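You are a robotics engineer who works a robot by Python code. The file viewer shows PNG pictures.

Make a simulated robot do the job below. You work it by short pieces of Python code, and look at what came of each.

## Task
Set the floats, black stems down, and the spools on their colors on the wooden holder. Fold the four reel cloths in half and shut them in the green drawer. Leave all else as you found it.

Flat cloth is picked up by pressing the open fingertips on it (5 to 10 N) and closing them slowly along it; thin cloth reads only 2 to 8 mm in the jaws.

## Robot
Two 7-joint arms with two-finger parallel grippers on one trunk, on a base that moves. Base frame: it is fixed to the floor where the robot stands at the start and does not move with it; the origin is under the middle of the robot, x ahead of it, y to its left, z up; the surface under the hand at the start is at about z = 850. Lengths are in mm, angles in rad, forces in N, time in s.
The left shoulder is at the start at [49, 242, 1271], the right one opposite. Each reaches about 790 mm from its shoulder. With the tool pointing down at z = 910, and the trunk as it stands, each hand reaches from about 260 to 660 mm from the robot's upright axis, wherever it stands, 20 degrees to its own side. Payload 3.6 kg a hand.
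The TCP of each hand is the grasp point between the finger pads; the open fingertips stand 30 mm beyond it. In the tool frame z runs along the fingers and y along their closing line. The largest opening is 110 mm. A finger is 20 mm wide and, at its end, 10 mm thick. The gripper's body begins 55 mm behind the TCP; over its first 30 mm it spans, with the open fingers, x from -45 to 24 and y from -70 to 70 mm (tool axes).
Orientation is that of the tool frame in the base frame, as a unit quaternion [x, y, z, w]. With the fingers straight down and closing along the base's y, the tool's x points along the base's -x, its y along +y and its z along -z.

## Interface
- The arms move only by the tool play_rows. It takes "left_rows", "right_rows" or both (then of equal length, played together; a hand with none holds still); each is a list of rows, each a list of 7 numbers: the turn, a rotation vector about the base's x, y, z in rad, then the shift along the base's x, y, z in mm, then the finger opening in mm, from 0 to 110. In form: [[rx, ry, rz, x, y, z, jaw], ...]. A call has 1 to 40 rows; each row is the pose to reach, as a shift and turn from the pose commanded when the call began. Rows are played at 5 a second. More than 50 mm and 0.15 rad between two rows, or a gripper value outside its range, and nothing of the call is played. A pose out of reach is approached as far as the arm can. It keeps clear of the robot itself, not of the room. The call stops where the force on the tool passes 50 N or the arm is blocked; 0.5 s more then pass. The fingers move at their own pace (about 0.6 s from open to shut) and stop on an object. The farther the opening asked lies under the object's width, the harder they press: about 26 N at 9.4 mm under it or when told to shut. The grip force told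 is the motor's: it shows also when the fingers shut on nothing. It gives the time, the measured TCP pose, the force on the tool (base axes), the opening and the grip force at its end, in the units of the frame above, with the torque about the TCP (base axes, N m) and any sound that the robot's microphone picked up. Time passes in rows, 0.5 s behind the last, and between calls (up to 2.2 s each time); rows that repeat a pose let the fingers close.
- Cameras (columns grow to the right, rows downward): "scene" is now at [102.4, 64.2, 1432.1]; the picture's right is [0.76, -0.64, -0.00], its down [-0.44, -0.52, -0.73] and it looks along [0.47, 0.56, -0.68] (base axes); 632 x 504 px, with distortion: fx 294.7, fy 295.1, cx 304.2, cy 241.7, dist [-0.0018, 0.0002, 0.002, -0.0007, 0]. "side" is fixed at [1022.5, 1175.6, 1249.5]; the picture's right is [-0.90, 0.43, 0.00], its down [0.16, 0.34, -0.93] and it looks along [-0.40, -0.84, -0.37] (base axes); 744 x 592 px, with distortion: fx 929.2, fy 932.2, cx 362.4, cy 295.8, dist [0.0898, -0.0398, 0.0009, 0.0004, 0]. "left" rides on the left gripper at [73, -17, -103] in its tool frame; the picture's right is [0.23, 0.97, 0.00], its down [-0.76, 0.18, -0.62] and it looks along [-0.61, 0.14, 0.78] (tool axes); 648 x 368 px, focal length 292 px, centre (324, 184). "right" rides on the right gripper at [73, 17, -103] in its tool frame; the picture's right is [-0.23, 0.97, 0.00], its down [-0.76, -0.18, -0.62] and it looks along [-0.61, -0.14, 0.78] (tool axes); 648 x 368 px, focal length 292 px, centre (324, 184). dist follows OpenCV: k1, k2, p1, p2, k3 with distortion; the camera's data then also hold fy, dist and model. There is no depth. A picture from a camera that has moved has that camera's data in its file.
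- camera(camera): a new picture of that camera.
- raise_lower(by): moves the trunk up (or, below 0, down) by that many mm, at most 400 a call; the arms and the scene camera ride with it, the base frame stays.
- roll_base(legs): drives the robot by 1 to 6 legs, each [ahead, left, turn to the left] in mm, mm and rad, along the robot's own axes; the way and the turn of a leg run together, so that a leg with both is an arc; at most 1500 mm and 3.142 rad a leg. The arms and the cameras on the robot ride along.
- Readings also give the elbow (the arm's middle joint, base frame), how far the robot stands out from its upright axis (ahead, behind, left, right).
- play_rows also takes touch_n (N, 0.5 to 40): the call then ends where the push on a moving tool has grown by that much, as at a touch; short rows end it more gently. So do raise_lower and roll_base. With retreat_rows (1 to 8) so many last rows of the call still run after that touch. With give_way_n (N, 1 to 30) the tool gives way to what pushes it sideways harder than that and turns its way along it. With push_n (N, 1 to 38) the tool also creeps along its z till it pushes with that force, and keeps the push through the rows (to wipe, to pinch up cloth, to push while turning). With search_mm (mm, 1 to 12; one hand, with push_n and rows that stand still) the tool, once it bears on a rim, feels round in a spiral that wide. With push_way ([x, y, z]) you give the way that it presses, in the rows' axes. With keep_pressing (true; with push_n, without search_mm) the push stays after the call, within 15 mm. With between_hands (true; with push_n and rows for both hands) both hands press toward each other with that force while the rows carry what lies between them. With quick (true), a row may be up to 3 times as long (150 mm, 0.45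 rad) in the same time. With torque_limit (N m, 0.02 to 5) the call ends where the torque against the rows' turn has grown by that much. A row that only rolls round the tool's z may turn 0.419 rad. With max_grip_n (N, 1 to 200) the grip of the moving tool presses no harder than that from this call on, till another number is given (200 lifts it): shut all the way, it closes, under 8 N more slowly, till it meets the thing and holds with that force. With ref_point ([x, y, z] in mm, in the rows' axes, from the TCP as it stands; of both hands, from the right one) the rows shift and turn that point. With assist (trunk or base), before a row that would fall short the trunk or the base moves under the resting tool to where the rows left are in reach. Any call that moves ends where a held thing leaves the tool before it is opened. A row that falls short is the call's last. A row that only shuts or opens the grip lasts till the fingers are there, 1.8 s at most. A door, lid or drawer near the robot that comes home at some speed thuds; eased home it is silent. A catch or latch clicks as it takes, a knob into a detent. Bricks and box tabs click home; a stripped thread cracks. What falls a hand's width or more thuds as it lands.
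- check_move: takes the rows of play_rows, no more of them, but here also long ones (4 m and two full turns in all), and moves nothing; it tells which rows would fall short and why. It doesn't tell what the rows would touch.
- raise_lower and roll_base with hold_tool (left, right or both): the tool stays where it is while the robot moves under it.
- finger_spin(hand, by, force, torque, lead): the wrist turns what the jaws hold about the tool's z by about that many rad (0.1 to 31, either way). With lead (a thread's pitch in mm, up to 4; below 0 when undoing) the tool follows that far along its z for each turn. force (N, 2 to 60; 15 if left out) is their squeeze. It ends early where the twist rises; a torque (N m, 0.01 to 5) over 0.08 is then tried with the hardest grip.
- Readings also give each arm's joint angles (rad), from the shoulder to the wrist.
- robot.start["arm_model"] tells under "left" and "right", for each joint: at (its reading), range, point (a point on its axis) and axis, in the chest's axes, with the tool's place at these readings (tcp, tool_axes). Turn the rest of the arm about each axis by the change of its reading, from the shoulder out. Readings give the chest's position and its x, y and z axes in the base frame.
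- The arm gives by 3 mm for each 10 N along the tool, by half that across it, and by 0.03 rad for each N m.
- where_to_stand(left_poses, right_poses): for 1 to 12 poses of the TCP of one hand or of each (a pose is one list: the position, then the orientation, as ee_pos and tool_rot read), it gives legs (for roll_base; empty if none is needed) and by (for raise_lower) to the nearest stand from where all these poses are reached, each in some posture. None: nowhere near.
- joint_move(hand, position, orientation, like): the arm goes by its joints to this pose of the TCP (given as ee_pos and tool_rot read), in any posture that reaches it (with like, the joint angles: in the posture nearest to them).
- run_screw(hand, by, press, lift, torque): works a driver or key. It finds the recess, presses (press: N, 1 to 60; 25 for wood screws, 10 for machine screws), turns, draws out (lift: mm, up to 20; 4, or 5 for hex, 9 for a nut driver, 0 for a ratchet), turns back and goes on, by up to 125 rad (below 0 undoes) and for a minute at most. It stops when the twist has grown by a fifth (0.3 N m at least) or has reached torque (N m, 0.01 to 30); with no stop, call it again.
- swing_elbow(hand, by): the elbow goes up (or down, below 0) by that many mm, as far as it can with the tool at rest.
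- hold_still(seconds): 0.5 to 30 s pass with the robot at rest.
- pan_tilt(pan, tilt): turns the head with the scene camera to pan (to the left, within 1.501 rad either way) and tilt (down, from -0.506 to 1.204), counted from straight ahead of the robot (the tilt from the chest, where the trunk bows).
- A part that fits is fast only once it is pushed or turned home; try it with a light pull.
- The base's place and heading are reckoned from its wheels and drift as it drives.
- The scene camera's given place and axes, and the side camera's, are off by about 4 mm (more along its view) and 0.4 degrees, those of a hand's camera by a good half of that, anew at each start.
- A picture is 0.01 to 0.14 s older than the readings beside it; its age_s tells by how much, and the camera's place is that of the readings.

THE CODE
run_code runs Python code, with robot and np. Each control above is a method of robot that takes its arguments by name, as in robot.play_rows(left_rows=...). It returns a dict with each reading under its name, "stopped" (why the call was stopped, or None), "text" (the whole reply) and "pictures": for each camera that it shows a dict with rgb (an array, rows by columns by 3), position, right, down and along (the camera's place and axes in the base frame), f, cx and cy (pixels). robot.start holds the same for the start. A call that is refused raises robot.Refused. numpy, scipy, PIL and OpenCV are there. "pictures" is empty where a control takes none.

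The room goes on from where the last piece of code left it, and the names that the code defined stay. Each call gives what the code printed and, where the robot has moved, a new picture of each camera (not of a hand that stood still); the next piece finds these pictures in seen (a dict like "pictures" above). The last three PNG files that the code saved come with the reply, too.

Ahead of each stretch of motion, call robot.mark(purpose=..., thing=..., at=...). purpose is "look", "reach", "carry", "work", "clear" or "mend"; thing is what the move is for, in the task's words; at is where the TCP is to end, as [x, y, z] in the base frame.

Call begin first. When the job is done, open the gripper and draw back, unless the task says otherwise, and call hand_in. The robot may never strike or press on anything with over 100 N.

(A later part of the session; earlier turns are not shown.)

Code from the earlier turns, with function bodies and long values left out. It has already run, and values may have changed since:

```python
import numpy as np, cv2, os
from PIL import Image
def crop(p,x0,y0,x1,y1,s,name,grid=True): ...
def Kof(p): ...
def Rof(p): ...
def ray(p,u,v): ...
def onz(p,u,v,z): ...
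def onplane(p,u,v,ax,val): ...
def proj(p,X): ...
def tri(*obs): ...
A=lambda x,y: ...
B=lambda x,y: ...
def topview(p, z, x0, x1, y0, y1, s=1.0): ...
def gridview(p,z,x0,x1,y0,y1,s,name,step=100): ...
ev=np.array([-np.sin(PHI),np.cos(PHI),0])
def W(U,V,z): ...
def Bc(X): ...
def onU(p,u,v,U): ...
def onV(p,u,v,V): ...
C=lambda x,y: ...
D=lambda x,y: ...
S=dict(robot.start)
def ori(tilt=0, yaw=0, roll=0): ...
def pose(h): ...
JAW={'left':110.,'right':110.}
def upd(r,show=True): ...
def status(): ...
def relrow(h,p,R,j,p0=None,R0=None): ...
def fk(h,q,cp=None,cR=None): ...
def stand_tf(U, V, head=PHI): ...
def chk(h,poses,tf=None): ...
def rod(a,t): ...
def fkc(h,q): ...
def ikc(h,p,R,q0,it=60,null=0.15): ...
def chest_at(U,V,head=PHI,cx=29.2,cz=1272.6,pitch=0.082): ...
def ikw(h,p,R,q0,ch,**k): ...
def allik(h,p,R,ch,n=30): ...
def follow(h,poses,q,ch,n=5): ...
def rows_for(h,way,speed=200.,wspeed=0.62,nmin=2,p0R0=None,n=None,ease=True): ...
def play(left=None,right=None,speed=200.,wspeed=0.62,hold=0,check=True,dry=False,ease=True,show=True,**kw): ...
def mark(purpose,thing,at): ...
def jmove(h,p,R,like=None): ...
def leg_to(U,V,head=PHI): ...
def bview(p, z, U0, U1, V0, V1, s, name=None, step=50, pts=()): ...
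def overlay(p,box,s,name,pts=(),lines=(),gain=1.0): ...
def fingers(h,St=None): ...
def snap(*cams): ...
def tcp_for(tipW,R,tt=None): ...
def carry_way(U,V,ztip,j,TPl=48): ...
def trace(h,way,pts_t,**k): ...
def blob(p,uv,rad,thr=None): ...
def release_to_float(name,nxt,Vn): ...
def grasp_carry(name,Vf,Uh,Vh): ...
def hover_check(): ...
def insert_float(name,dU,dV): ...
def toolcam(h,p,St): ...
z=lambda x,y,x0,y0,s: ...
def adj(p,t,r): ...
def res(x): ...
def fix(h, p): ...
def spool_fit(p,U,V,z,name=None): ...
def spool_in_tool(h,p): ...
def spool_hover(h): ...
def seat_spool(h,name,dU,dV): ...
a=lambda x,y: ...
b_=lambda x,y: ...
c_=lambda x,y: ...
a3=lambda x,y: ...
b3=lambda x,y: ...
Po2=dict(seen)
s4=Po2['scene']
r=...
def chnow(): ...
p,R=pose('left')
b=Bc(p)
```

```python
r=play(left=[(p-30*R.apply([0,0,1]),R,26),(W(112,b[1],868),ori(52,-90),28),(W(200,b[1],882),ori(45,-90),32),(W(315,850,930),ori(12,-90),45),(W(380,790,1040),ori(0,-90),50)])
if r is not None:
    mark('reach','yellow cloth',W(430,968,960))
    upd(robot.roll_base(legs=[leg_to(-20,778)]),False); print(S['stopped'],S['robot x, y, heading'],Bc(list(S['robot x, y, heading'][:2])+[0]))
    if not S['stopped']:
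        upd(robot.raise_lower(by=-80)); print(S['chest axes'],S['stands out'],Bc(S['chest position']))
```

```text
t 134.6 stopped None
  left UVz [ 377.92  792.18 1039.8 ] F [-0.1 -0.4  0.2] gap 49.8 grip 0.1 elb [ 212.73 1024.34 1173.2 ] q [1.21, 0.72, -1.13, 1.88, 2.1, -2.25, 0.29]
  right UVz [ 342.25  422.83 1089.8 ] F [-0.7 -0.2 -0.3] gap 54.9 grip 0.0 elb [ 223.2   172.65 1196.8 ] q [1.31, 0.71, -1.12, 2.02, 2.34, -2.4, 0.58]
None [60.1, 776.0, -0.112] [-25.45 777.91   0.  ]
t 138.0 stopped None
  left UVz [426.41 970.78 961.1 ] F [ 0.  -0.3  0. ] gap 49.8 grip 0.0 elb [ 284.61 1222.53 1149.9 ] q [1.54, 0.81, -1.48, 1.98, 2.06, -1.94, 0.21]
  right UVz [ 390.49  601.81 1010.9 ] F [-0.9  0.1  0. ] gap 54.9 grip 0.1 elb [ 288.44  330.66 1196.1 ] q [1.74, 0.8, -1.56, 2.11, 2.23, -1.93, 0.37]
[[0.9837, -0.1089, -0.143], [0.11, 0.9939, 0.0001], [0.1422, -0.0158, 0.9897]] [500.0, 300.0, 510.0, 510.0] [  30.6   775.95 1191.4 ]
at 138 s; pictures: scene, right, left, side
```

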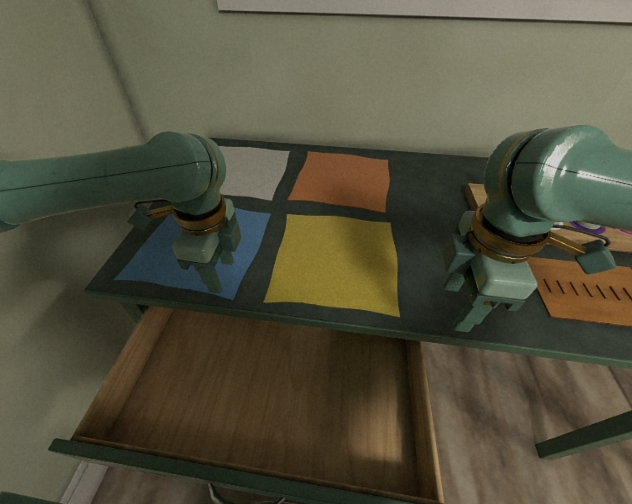

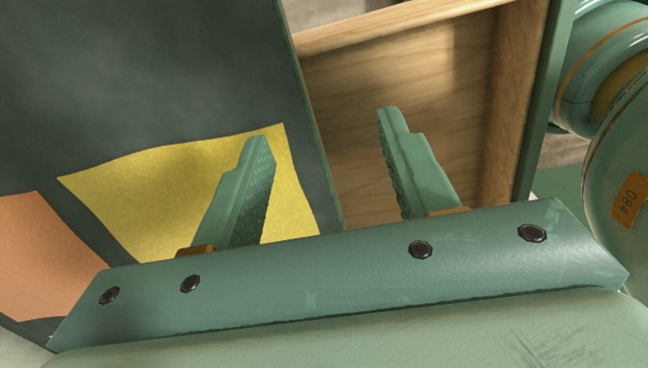

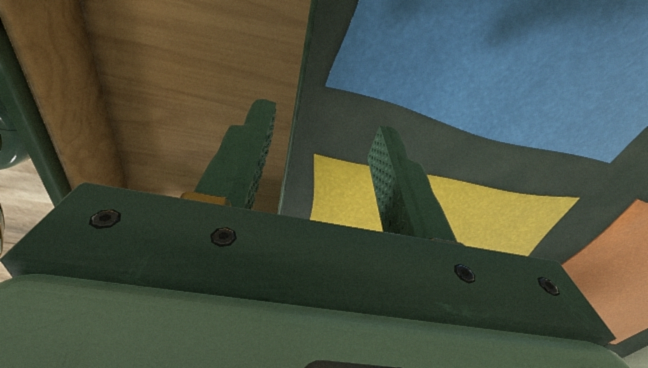

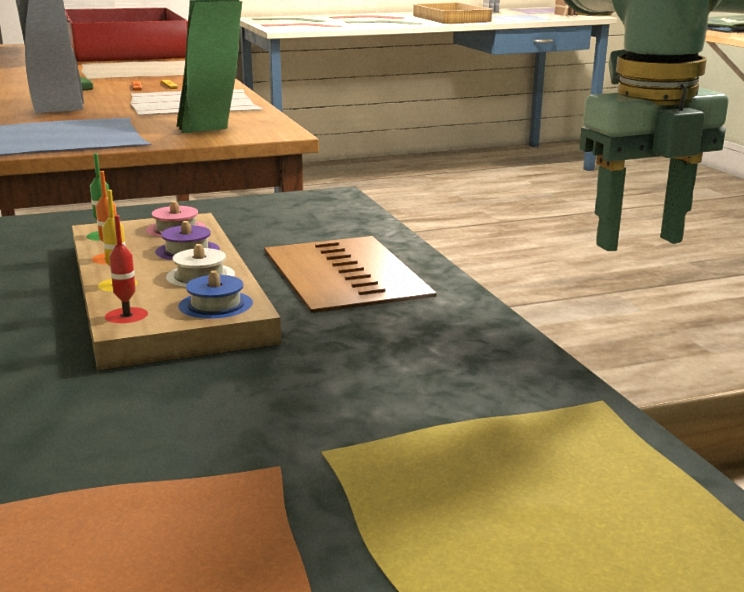

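```python
Py=dict(seen)
bview(fix('right',Py['right']),852,400,780,580,800,2.5,'a.png',step=20)
bview(fix('left',Py['left']),849,400,780,820,1100,2.5,'b.png',step=20)
bview(Py['scene'],852,400,780,600,1000,2.2,'c.png',step=20)
for h,zz,cs in(('right',852,[(283,123),(57,178)]),('left',849,[(314,153),(579,197),(326,86),(611,163)])):
    print(h,[Bc(onz(fix(h,Py[h]),*c,zz)) for c in cs])
```

```text
right [array([442.42, 649.08, 852.  ]), array([709.83, 653.54, 852.  ])]
left [array([433.07, 906.7 , 849.  ]), array([695.09, 913.32, 849.  ]), array([430.03, 965.39, 849.  ]), array([692.89, 953.75, 849.  ])]
at 138 s; pictures: a.png, b.png, c.png
```

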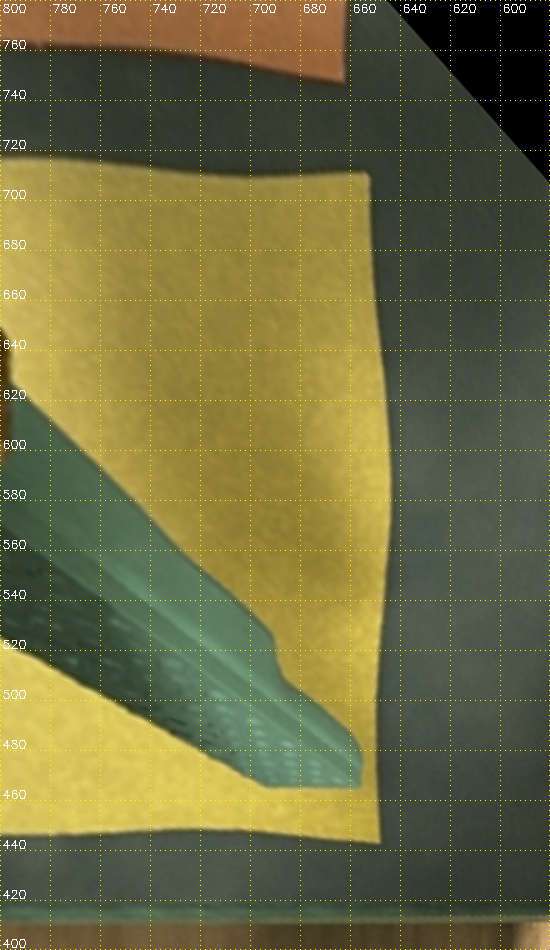

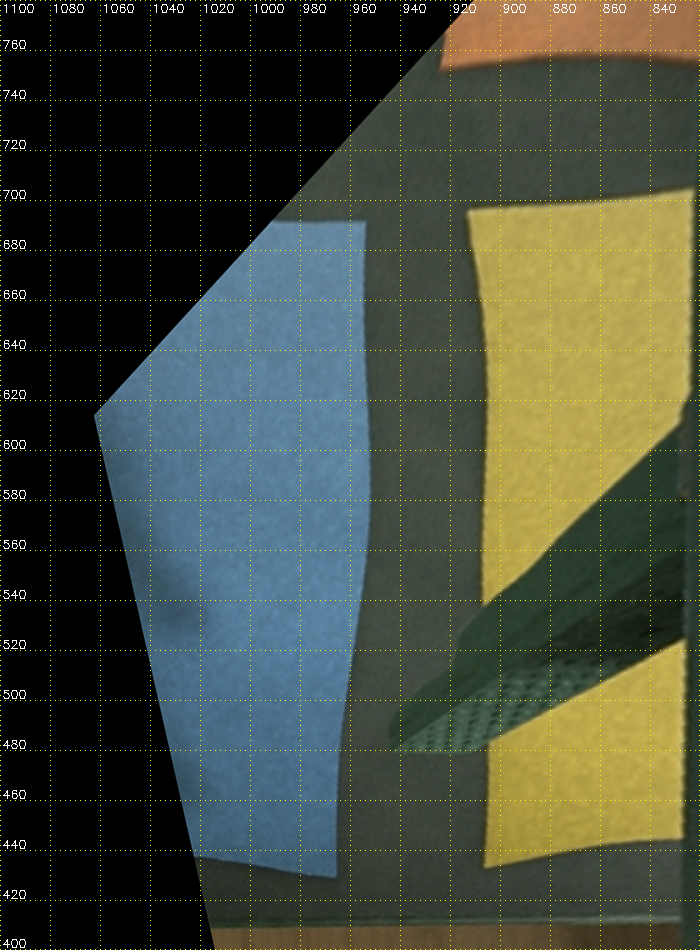

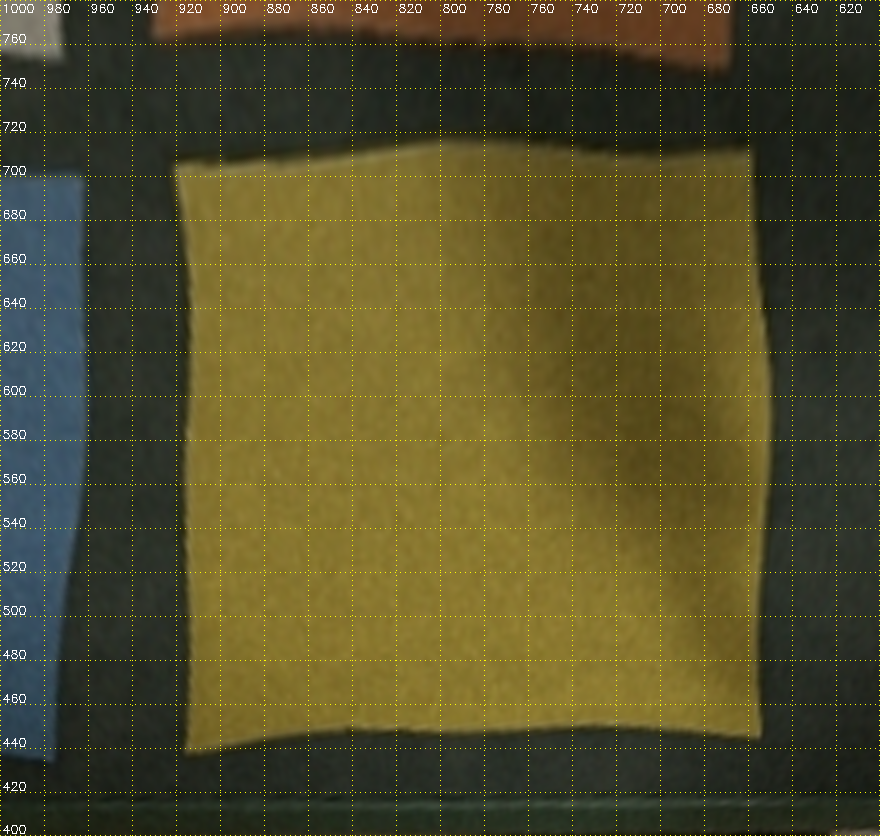

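```python
RL_=ori(0,-90); RR_=ori(0,90)
mark('reach','yellow cloth',W(575,665,884))
play(left=[(W(555,892,925),RL_,50),(W(567,886.5,889),RL_,50)],right=[(W(560,660,930),RR_,50),(W(575,665,893),RR_,50)],speed=170)
pc=snap('left','right','side','scene')
bview(fix('right',pc['right']),854,400,780,580,800,2.5,'a.png',step=20,pts=[(575,665)])
bview(fix('left',pc['left']),850,400,780,760,980,2.5,'b.png',step=20,pts=[(567,886.5)])
```

```text
t 140.1 stopped None
  left UVz [568.25 887.14 887.6 ] F [-0.1  0.1  0. ] gap 49.8 grip 0.1 elb [ 348.35 1071.72 1106.1 ] q [1.43, 0.27, -1.42, 1.07, 1.87, -1.82, -0.21]
  right UVz [576.19 664.87 891.9 ] F [-0.5  0.1  0. ] gap 49.0 grip 0.0 elb [ 351.83  485.46 1115.9 ] q [1.47, 0.25, -1.47, 1.02, 1.91, -1.78, -0.25]
at 140 s; pictures: scene, right, left, side, a.png, b.png
```

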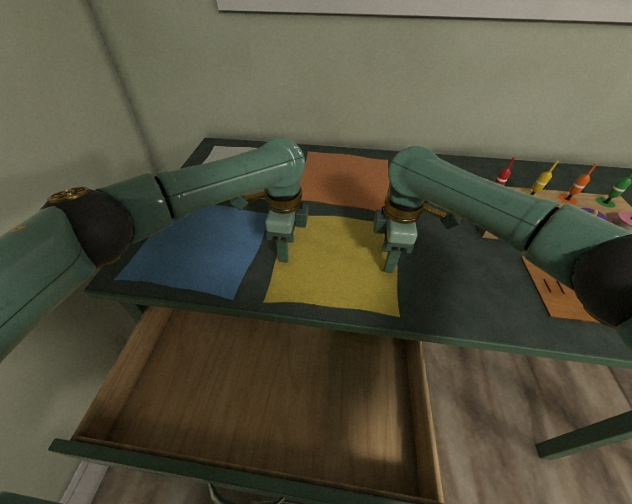

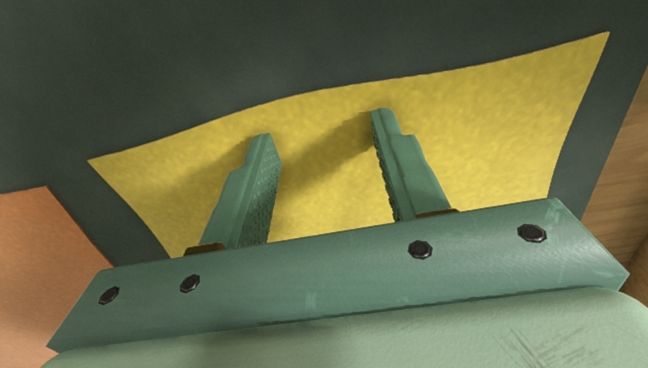

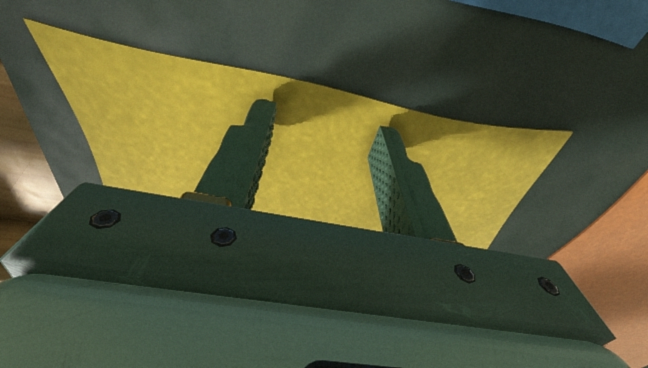

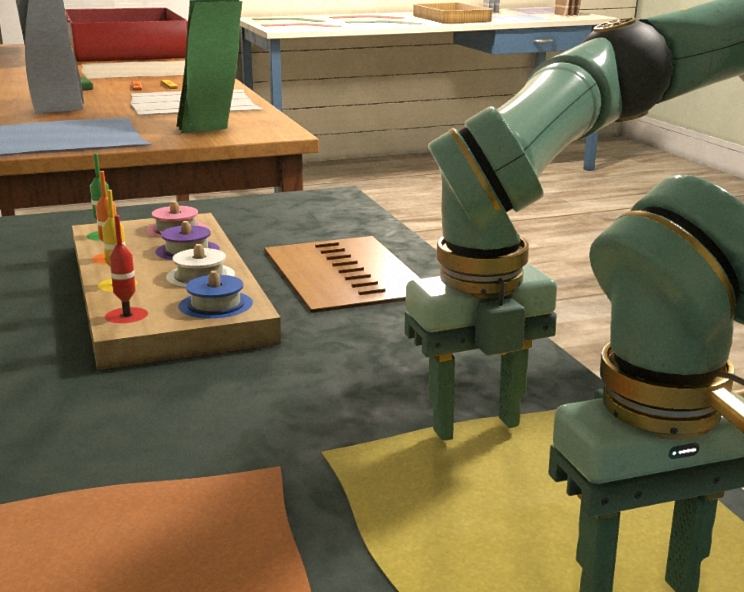

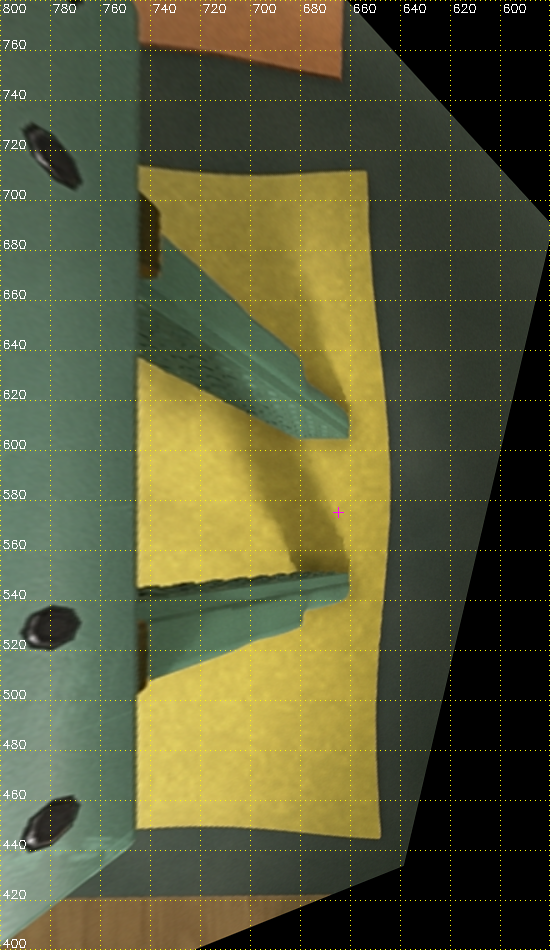

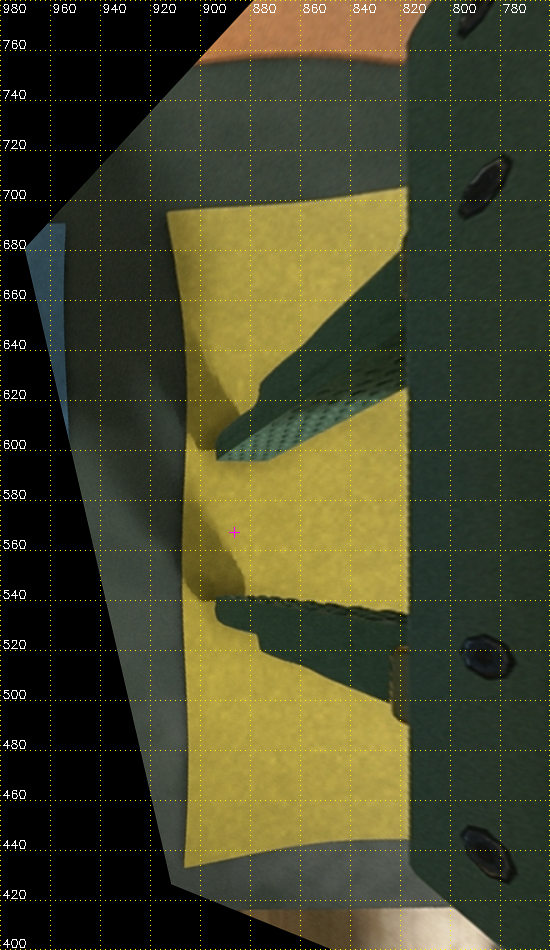

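```python
def press(tl,tr,N=7,jaw=50,n=7):
    rl=relrow('left',tl,RLc,jaw); rr=relrow('right',tr,RRc,jaw)
    f=lambda r:[[x*min(1,(i+1)/2) for x in r[:6]]+[jaw] for i in range(n)]
    return upd(robot.play_rows(left_rows=f(rl),right_rows=f(rr),push_n=N))
def pinch(N=7,j0=50,step=5):
    js=list(np.arange(j0-step,0,-step))+[0,0]
    rows=[[0,0,0,0,0,0,float(j)] for j in js]
    r=upd(robot.play_rows(left_rows=rows,right_rows=rows,push_n=N)); JAW.update(left=0,right=0); return r
RLc,RRc=RL_,RR_
mark('work','yellow cloth',W(578,665,884))
r=press(W(567.3,887,884),W(578,664.5,888)); print(r['text'][:200])
if min(S['left_contact_force'][2],S['right_contact_force'][2])>3.5: r=pinch()
pc=snap('left','right','side','scene')
overlay(pc['side'],(300,330,744,592),2.5,'a.png')
```

```text
t 141.6 stopped None
  left UVz [567.09 886.71 881.1 ] F [0.5 0.2 6. ] gap 49.8 grip 0.1 elb [ 346.36 1072.5  1102.2 ] q [1.42, 0.27, -1.42, 1.07, 1.85, -1.8, -0.21]
  right UVz [576.71 665.63 886.6 ] F [-2.6  0.8  7.2] gap 49.0 grip 0.1 elb [ 350.6   487.53 1113.  ] q [1.46, 0.24, -1.48, 1.01, 1.88, -1.77, -0.26]
time_s: 141.6
left_ee_pos: [661.0, 819.1, 881.1]
left_tool_rot: [0.743, 0.669, 0.0, 0.001]
left_contact_force: [0.5, 0.2, 6.0]
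left_mean force: [1.17, 0.03, 7.94]
left_torque: [0.03, 0.19, 0.0]
left_f
t 150.6 stopped None
  left UVz [566.4  886.54 880.8 ] F [ 0.5 -1.3  6.6] gap 6.4 grip 3.8 elb [ 346.14 1073.59 1101.  ] q [1.41, 0.27, -1.42, 1.09, 1.84, -1.8, -0.2]
  right UVz [577.14 665.38 886.5 ] F [-0.9 -0.6  6.8] gap 2.5 grip 26.3 elb [ 350.81  486.55 1113.  ] q [1.46, 0.24, -1.47, 1.02, 1.87, -1.76, -0.25]
at 151 s; pictures: scene, right, left, side, a.png
```

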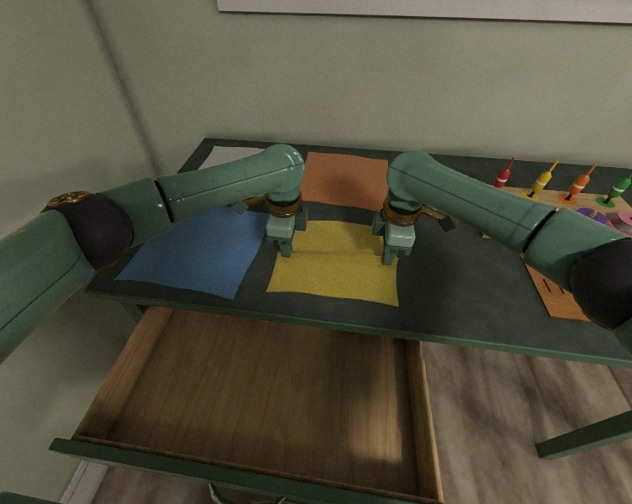

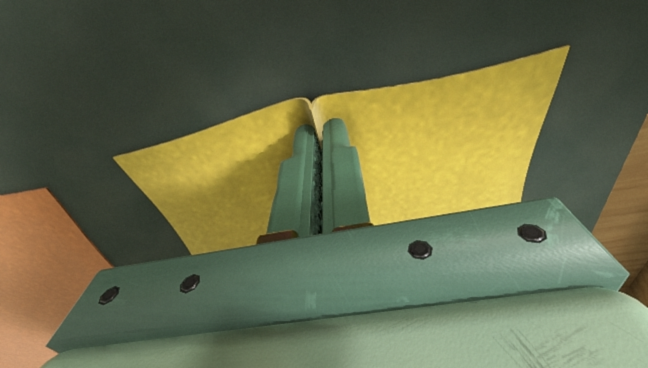

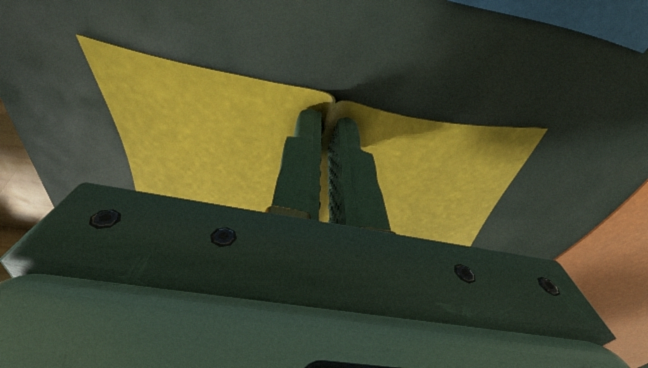

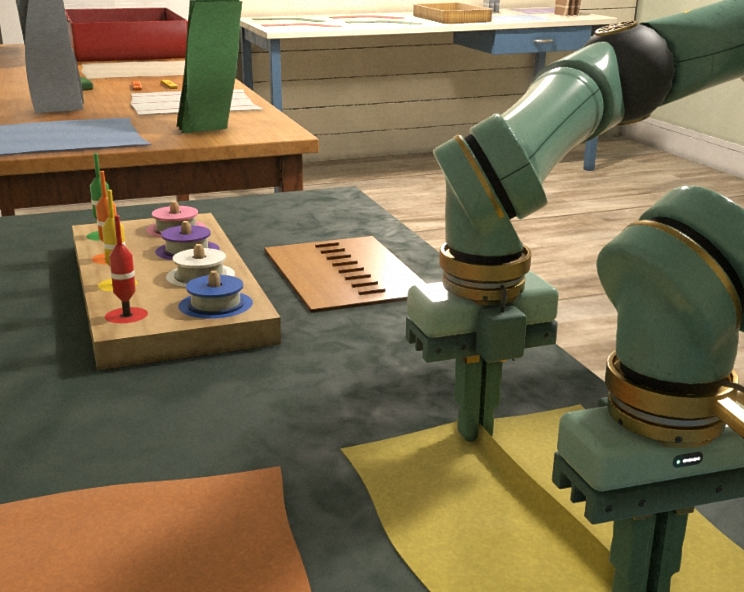

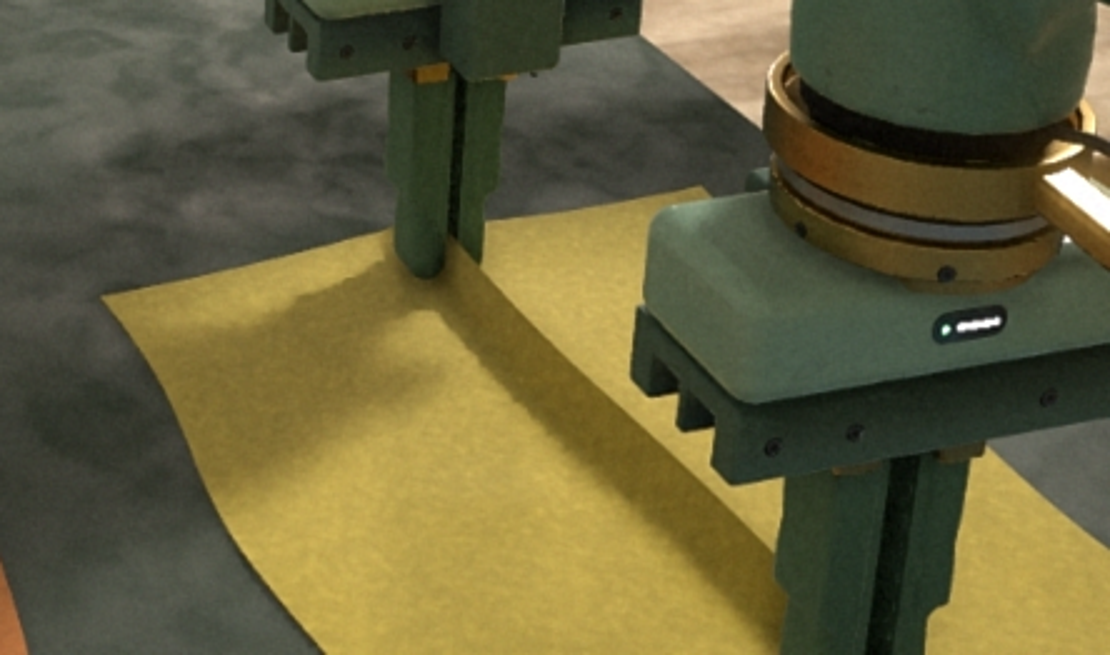

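```python
r=robot.camera(camera='left'); print({k:r[k] for k in r if 'gap' in k or 'grip' in k or k=='time_s'}); print(r['text'][:600])
overlay(r['pictures']['left'],(250,60,410,240),5,'a.png',gain=1.5)
```

```text
{}
taken
at 151 s; pictures: a.png
```

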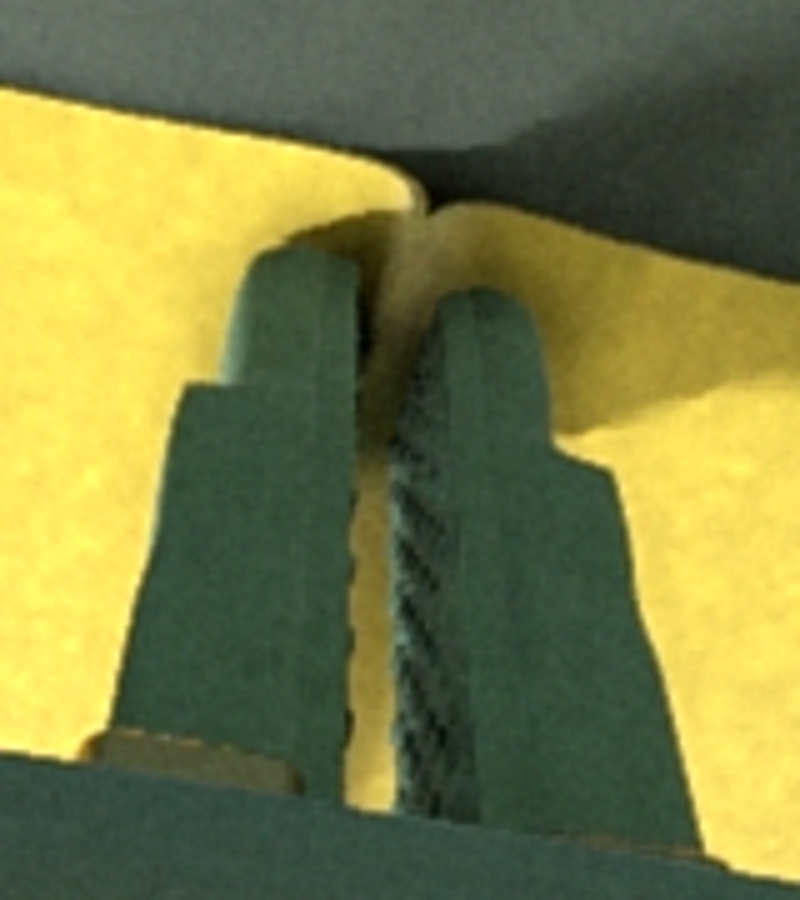

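```python
upd(robot.play_rows(left_rows=[[0,0,0,0,0,0,0]]))
def lift_fold(name,dz=128):
    bl=Bc(pose('left')[0]); br=Bc(pose('right')[0])
    mark('work',name+' cloth',W(br[0],br[1],br[2]+dz))
    return play(left=[(W(bl[0],bl[1],bl[2]+dz),RLc,0)],right=[(W(br[0],br[1],br[2]+dz),RRc,0)],speed=70)
if min(S['left_grip_force'],S['right_grip_force'])>15:
    lift_fold('yellow')
```

```text
t 150.9 stopped None
  left UVz [566.4  886.54 880.9 ] F [ 0.5 -1.3  6.5] gap 6.4 grip 3.9 elb [ 346.14 1073.59 1101.  ] q [1.41, 0.27, -1.42, 1.09, 1.84, -1.8, -0.2]
  right UVz [577.14 665.38 886.5 ] F [-0.8 -0.6  6.8] gap 2.5 grip 26.0 elb [ 350.81  486.55 1113.  ] q [1.46, 0.24, -1.47, 1.02, 1.87, -1.76, -0.25]
at 151 s; pictures: scene, side
```

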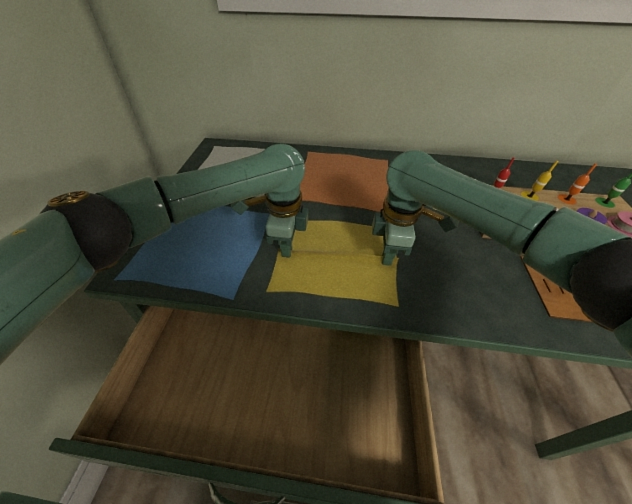

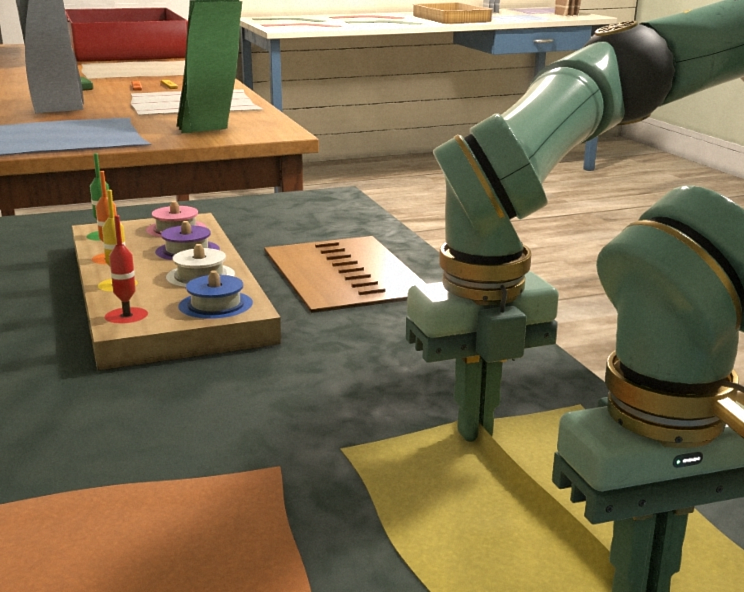

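```python
mark('mend','yellow cloth',pose('left')[0])
upd(robot.play_rows(left_rows=[[0,0,0,0,0,0,10],[0,0,0,0,0,0,0]]))
if min(S['left_grip_force'],S['right_grip_force'])>15:
    lift_fold('yellow')
```

```text
t 156.9 stopped None
  left UVz [566.32 886.33 881.2 ] F [ 0.4 -0.4  0.4] gap 2.8 grip 11.4 elb [ 346.15 1073.49 1101.9 ] q [1.41, 0.27, -1.42, 1.09, 1.84, -1.8, -0.2]
  right UVz [577.35 665.3  886.5 ] F [-1.7 -0.8  7.3] gap 2.5 grip 25.8 elb [ 350.81  486.55 1113.  ] q [1.46, 0.24, -1.47, 1.02, 1.88, -1.76, -0.25]
at 157 s; pictures: scene, left, side
```

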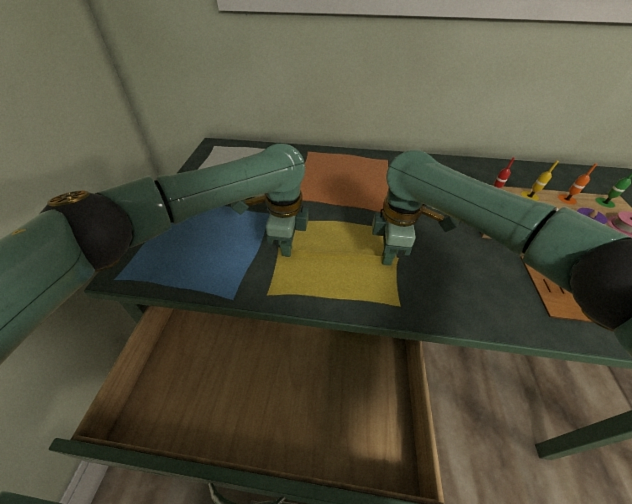

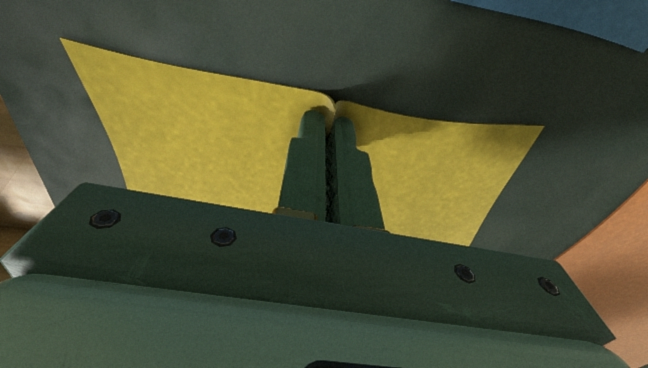

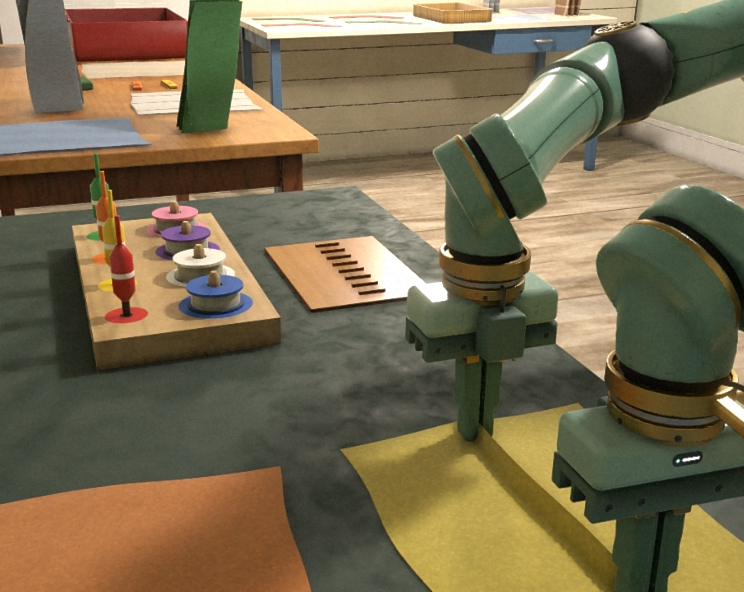

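```python
l=fix('left',seen['left']); print(Bc(onz(l,60,38,851)),Bc(onz(l,544,126,851)),Bc(pose('left')[0]))
rr=fix('right',pc['right']); print(Bc(onz(rr,570,45,856)),Bc(onz(rr,113,157,856)),Bc(pose('right')[0]))
lift_fold('yellow',135)
pc=snap('left','right','side','scene')
overlay(pc['scene'],(230,150,450,320),4.5,'a.png',gain=1.5)
```

```text
[451.15 903.71 851.  ] [671.9  914.19 851.  ] [566.32 886.33 881.2 ]
[467.95 647.28 856.  ] [691.86 652.45 856.  ] [577.35 665.3  886.5 ]
t 159.4 stopped None
  left UVz [ 567.62  887.38 1011.7 ] F [-0.2 -1.  -0.2] gap 2.8 grip 11.9 elb [ 357.09 1083.75 1174.  ] q [1.65, 0.3, -1.41, 1.17, 2.16, -2.08, -0.02]
  right UVz [ 578.07  666.09 1017.5 ] F [-0.4  1.  -0.1] gap 2.5 grip 26.2 elb [ 358.58  478.15 1184.1 ] q [1.69, 0.27, -1.44, 1.09, 2.18, -2.05, -0.07]
at 159 s; pictures: scene, right, left, side, a.png
```

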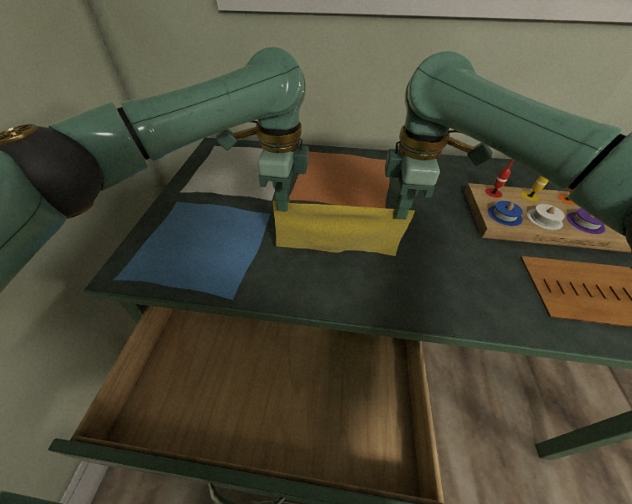

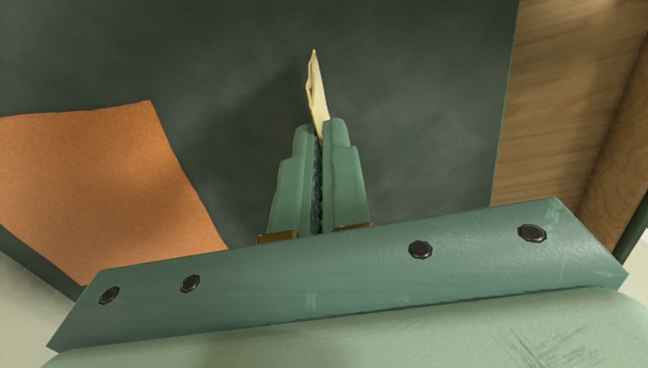

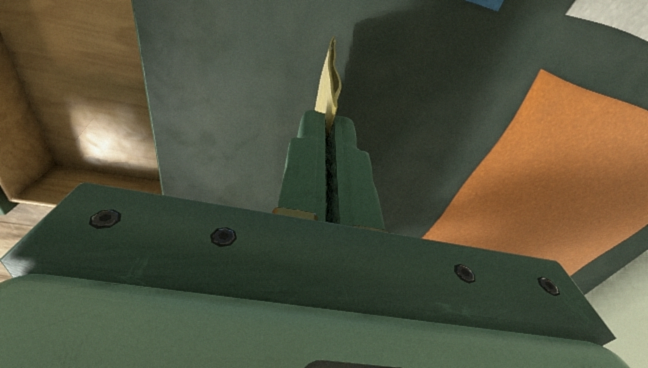

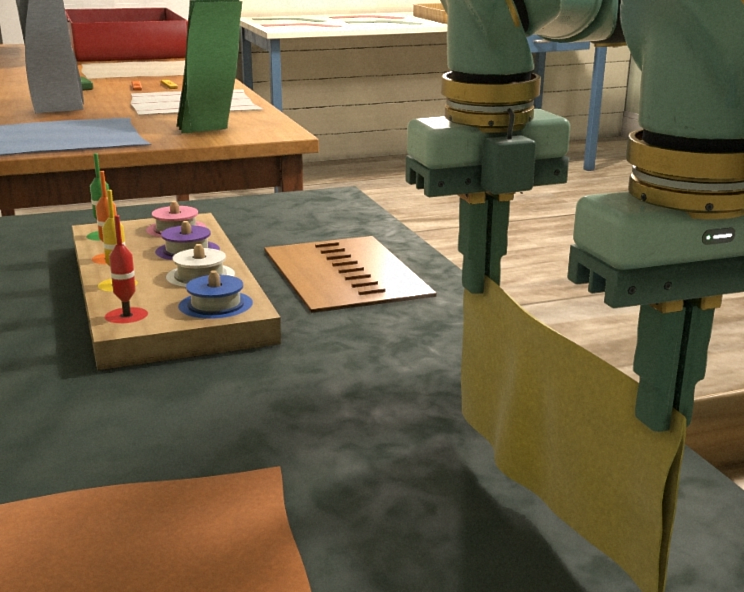

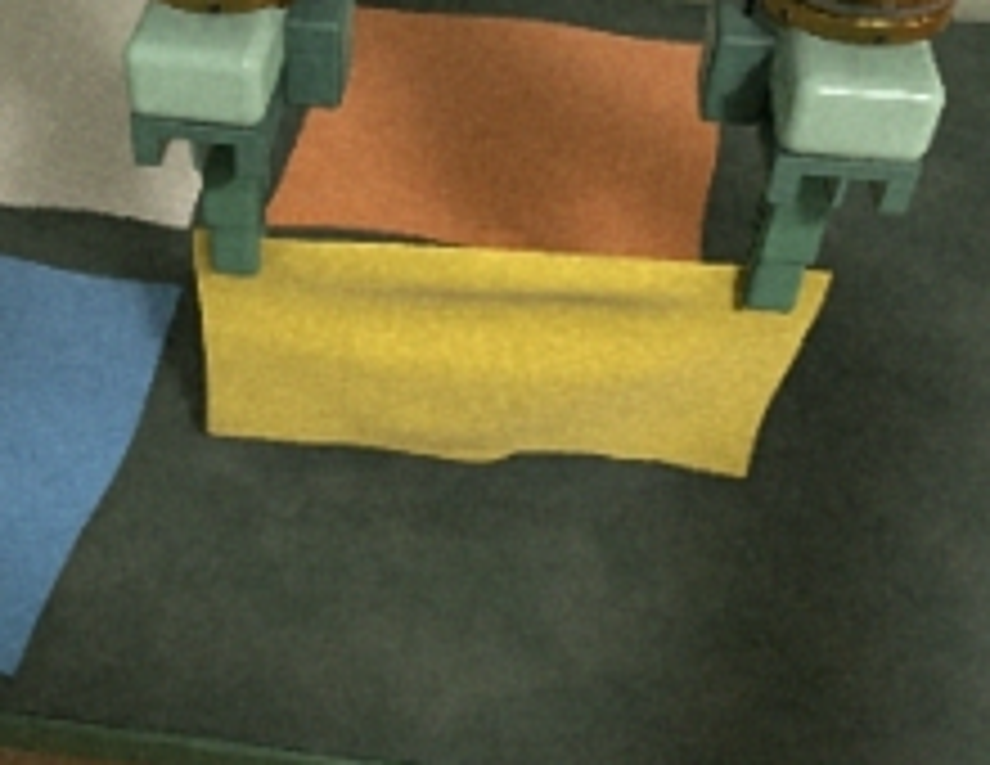

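```python
Phang=pc
overlay(Py['right'],(280,0,600,240),3.4,'a.png',gain=1.3)
overlay(pc['left'],(0,0,200,240),4,'b.png',gain=1.6)
bview(fix('right',Py['right']),808,130,450,540,860,2.5,'c.png',step=20)
```

```text
at 159 s; pictures: a.png, b.png, c.png
```

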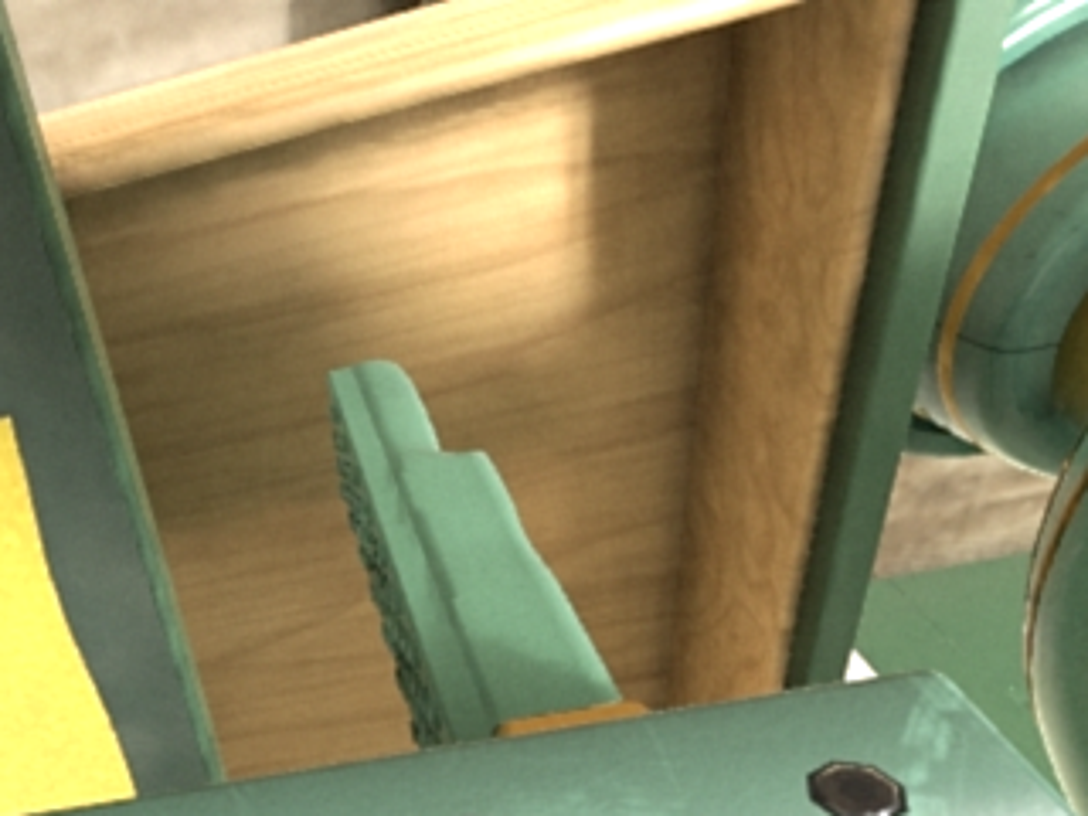

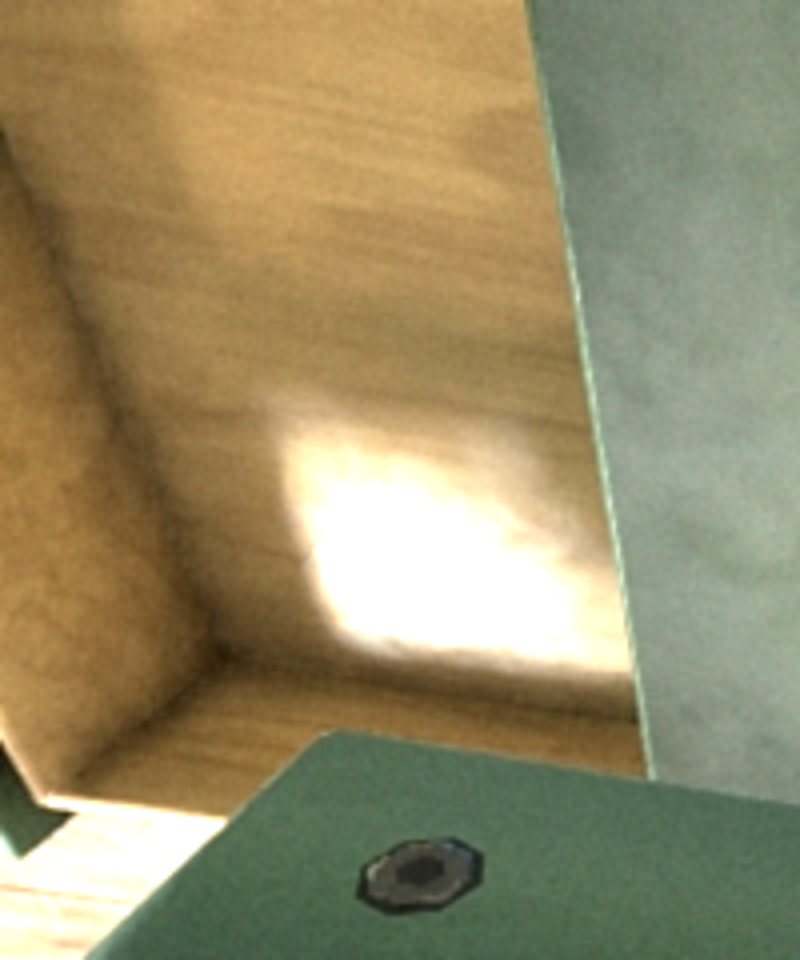

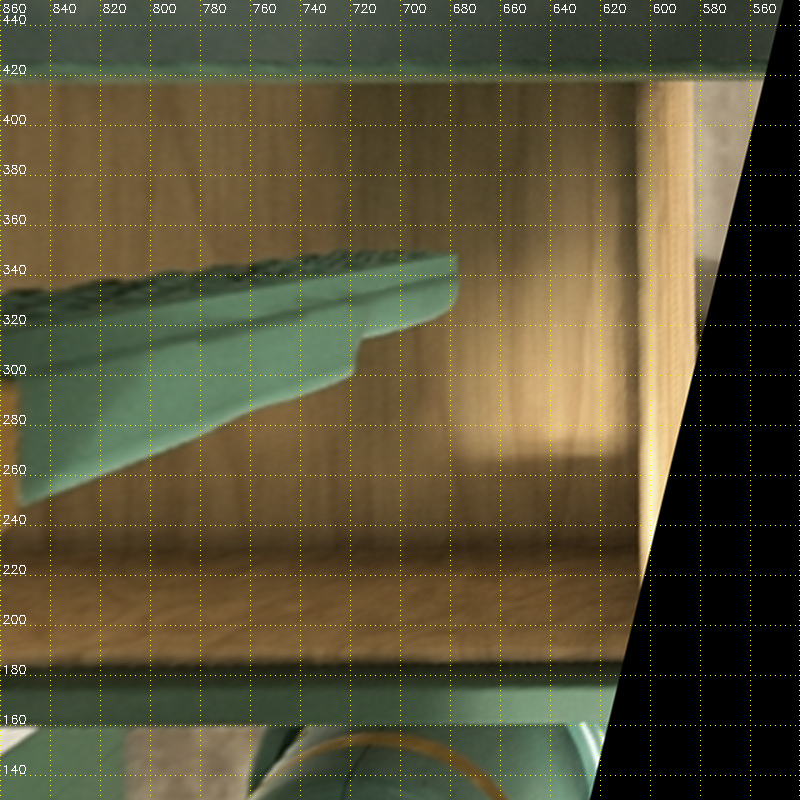

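```python
def both(path,off,jaw=None,R=None):
    """path: right-hand (U,V,z[,jaw]); the left keeps the offset"""
    R=R or (RL_,RR_)
    wr=[(W(*p[:3]),R[1],p[3] if len(p)>3 else 0) for p in path]
    wl=[(W(*(np.array(p[:3])+off)),R[0],p[3] if len(p)>3 else 0) for p in path]
    return dict(left=wl,right=wr)
OFF=np.array([-8,221.3,-5.5])
full=[(420,640,1015),(391,636,975),(390,636,890),(360,636,858),(310,636,812),(280,636,768),(262,636,773,44),(262,636,900,44)]
play(**both(full,OFF),dry=True)
mark('carry','yellow cloth',W(280,636,768))
play(**both(full[:3],OFF),speed=130)
pc=snap('left','right','scene')
```

```text
17 rows; check: every row is in reach
t 163.9 stopped None
  left UVz [381.2  857.23 884.3 ] F [ 0.4 -0.4  0.1] gap 2.8 grip 11.9 elb [ 325.85 1140.67 1100.  ] q [1.41, 0.5, -1.6, 1.96, 1.83, -1.83, 0.48]
  right UVz [389.5 635.4 889.5] F [-0.5  0.2 -0.5] gap 2.5 grip 25.5 elb [ 300.4   359.95 1114.1 ] q [1.43, 0.68, -1.6, 2.02, 1.84, -1.78, 0.34]
at 164 s; pictures: scene, right, left, side
```

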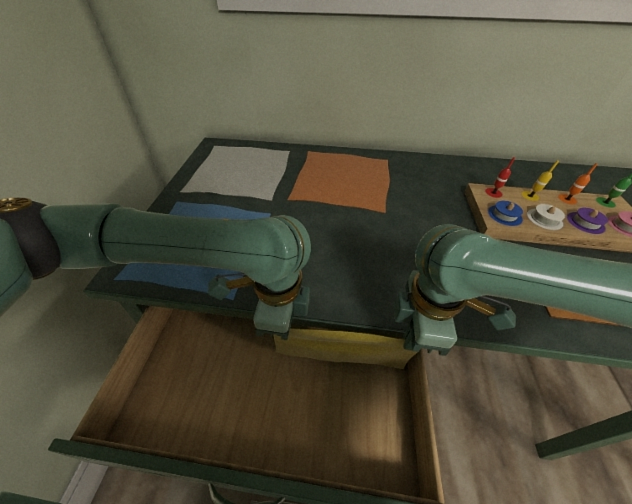

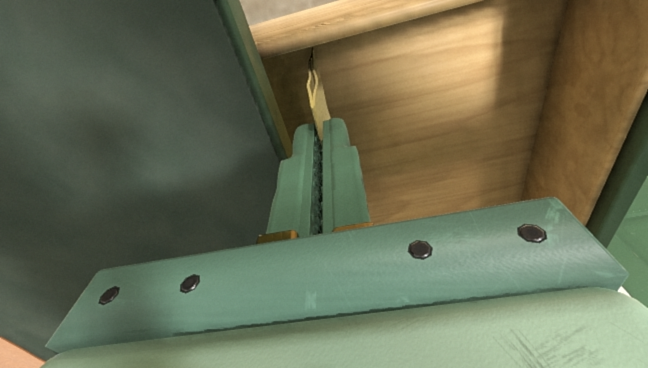

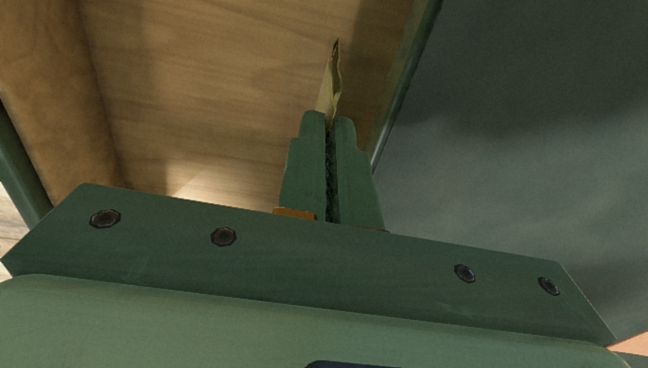

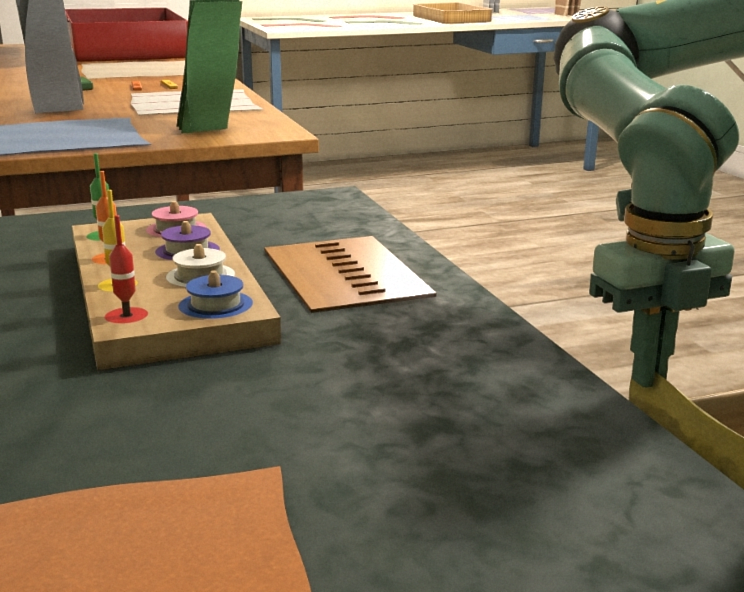

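```python
def line_tri(obsA,obsB,axis):
    # a line along 'axis' seen by two cameras: returns its other two bench coordinates
    A_=[];b_=[]
    for o in obsA+obsB:
        o0,r=ray(*o); n=np.cross(r,axis); n/=np.linalg.norm(n); A_.append(n); b_.append(n@o0)
    A_.append(axis);b_.append(0); return Bc(np.linalg.lstsq(np.array(A_),np.array(b_),rcond=None)[0])
ra=fix('right',Py['right']); rb=fix('right',pc['right'])
print('front floor line R',line_tri([(ra,)+z(725,100,280,0,3.4),(ra,)+z(678,650,280,0,3.4)],[(rb,560,25),(rb,525,190)],ev))
LAY=[(378,872),(352,852),(308,812),(272,768)]
play(**both([(u,636,zz) for u,zz in LAY],OFF),speed=80)
pc=snap('left','right','scene')
```

```text
front floor line R [188.33   0.   720.69]
t 167.2 stopped None
  left UVz [264.   857.16 762.8 ] F [ 0.4 -0.4  0. ] gap 2.8 grip 11.9 elb [ 280.56 1139.89 1014.1 ] q [1.09, 0.49, -1.79, 2.08, 1.36, -1.72, 0.66]
  right UVz [272.11 636.12 769.  ] F [-0.4  0.1  0. ] gap 2.5 grip 25.7 elb [ 257.33  357.31 1033.  ] q [1.09, 0.69, -1.77, 2.16, 1.33, -1.66, 0.52]
at 167 s; pictures: scene, right, left, side
```

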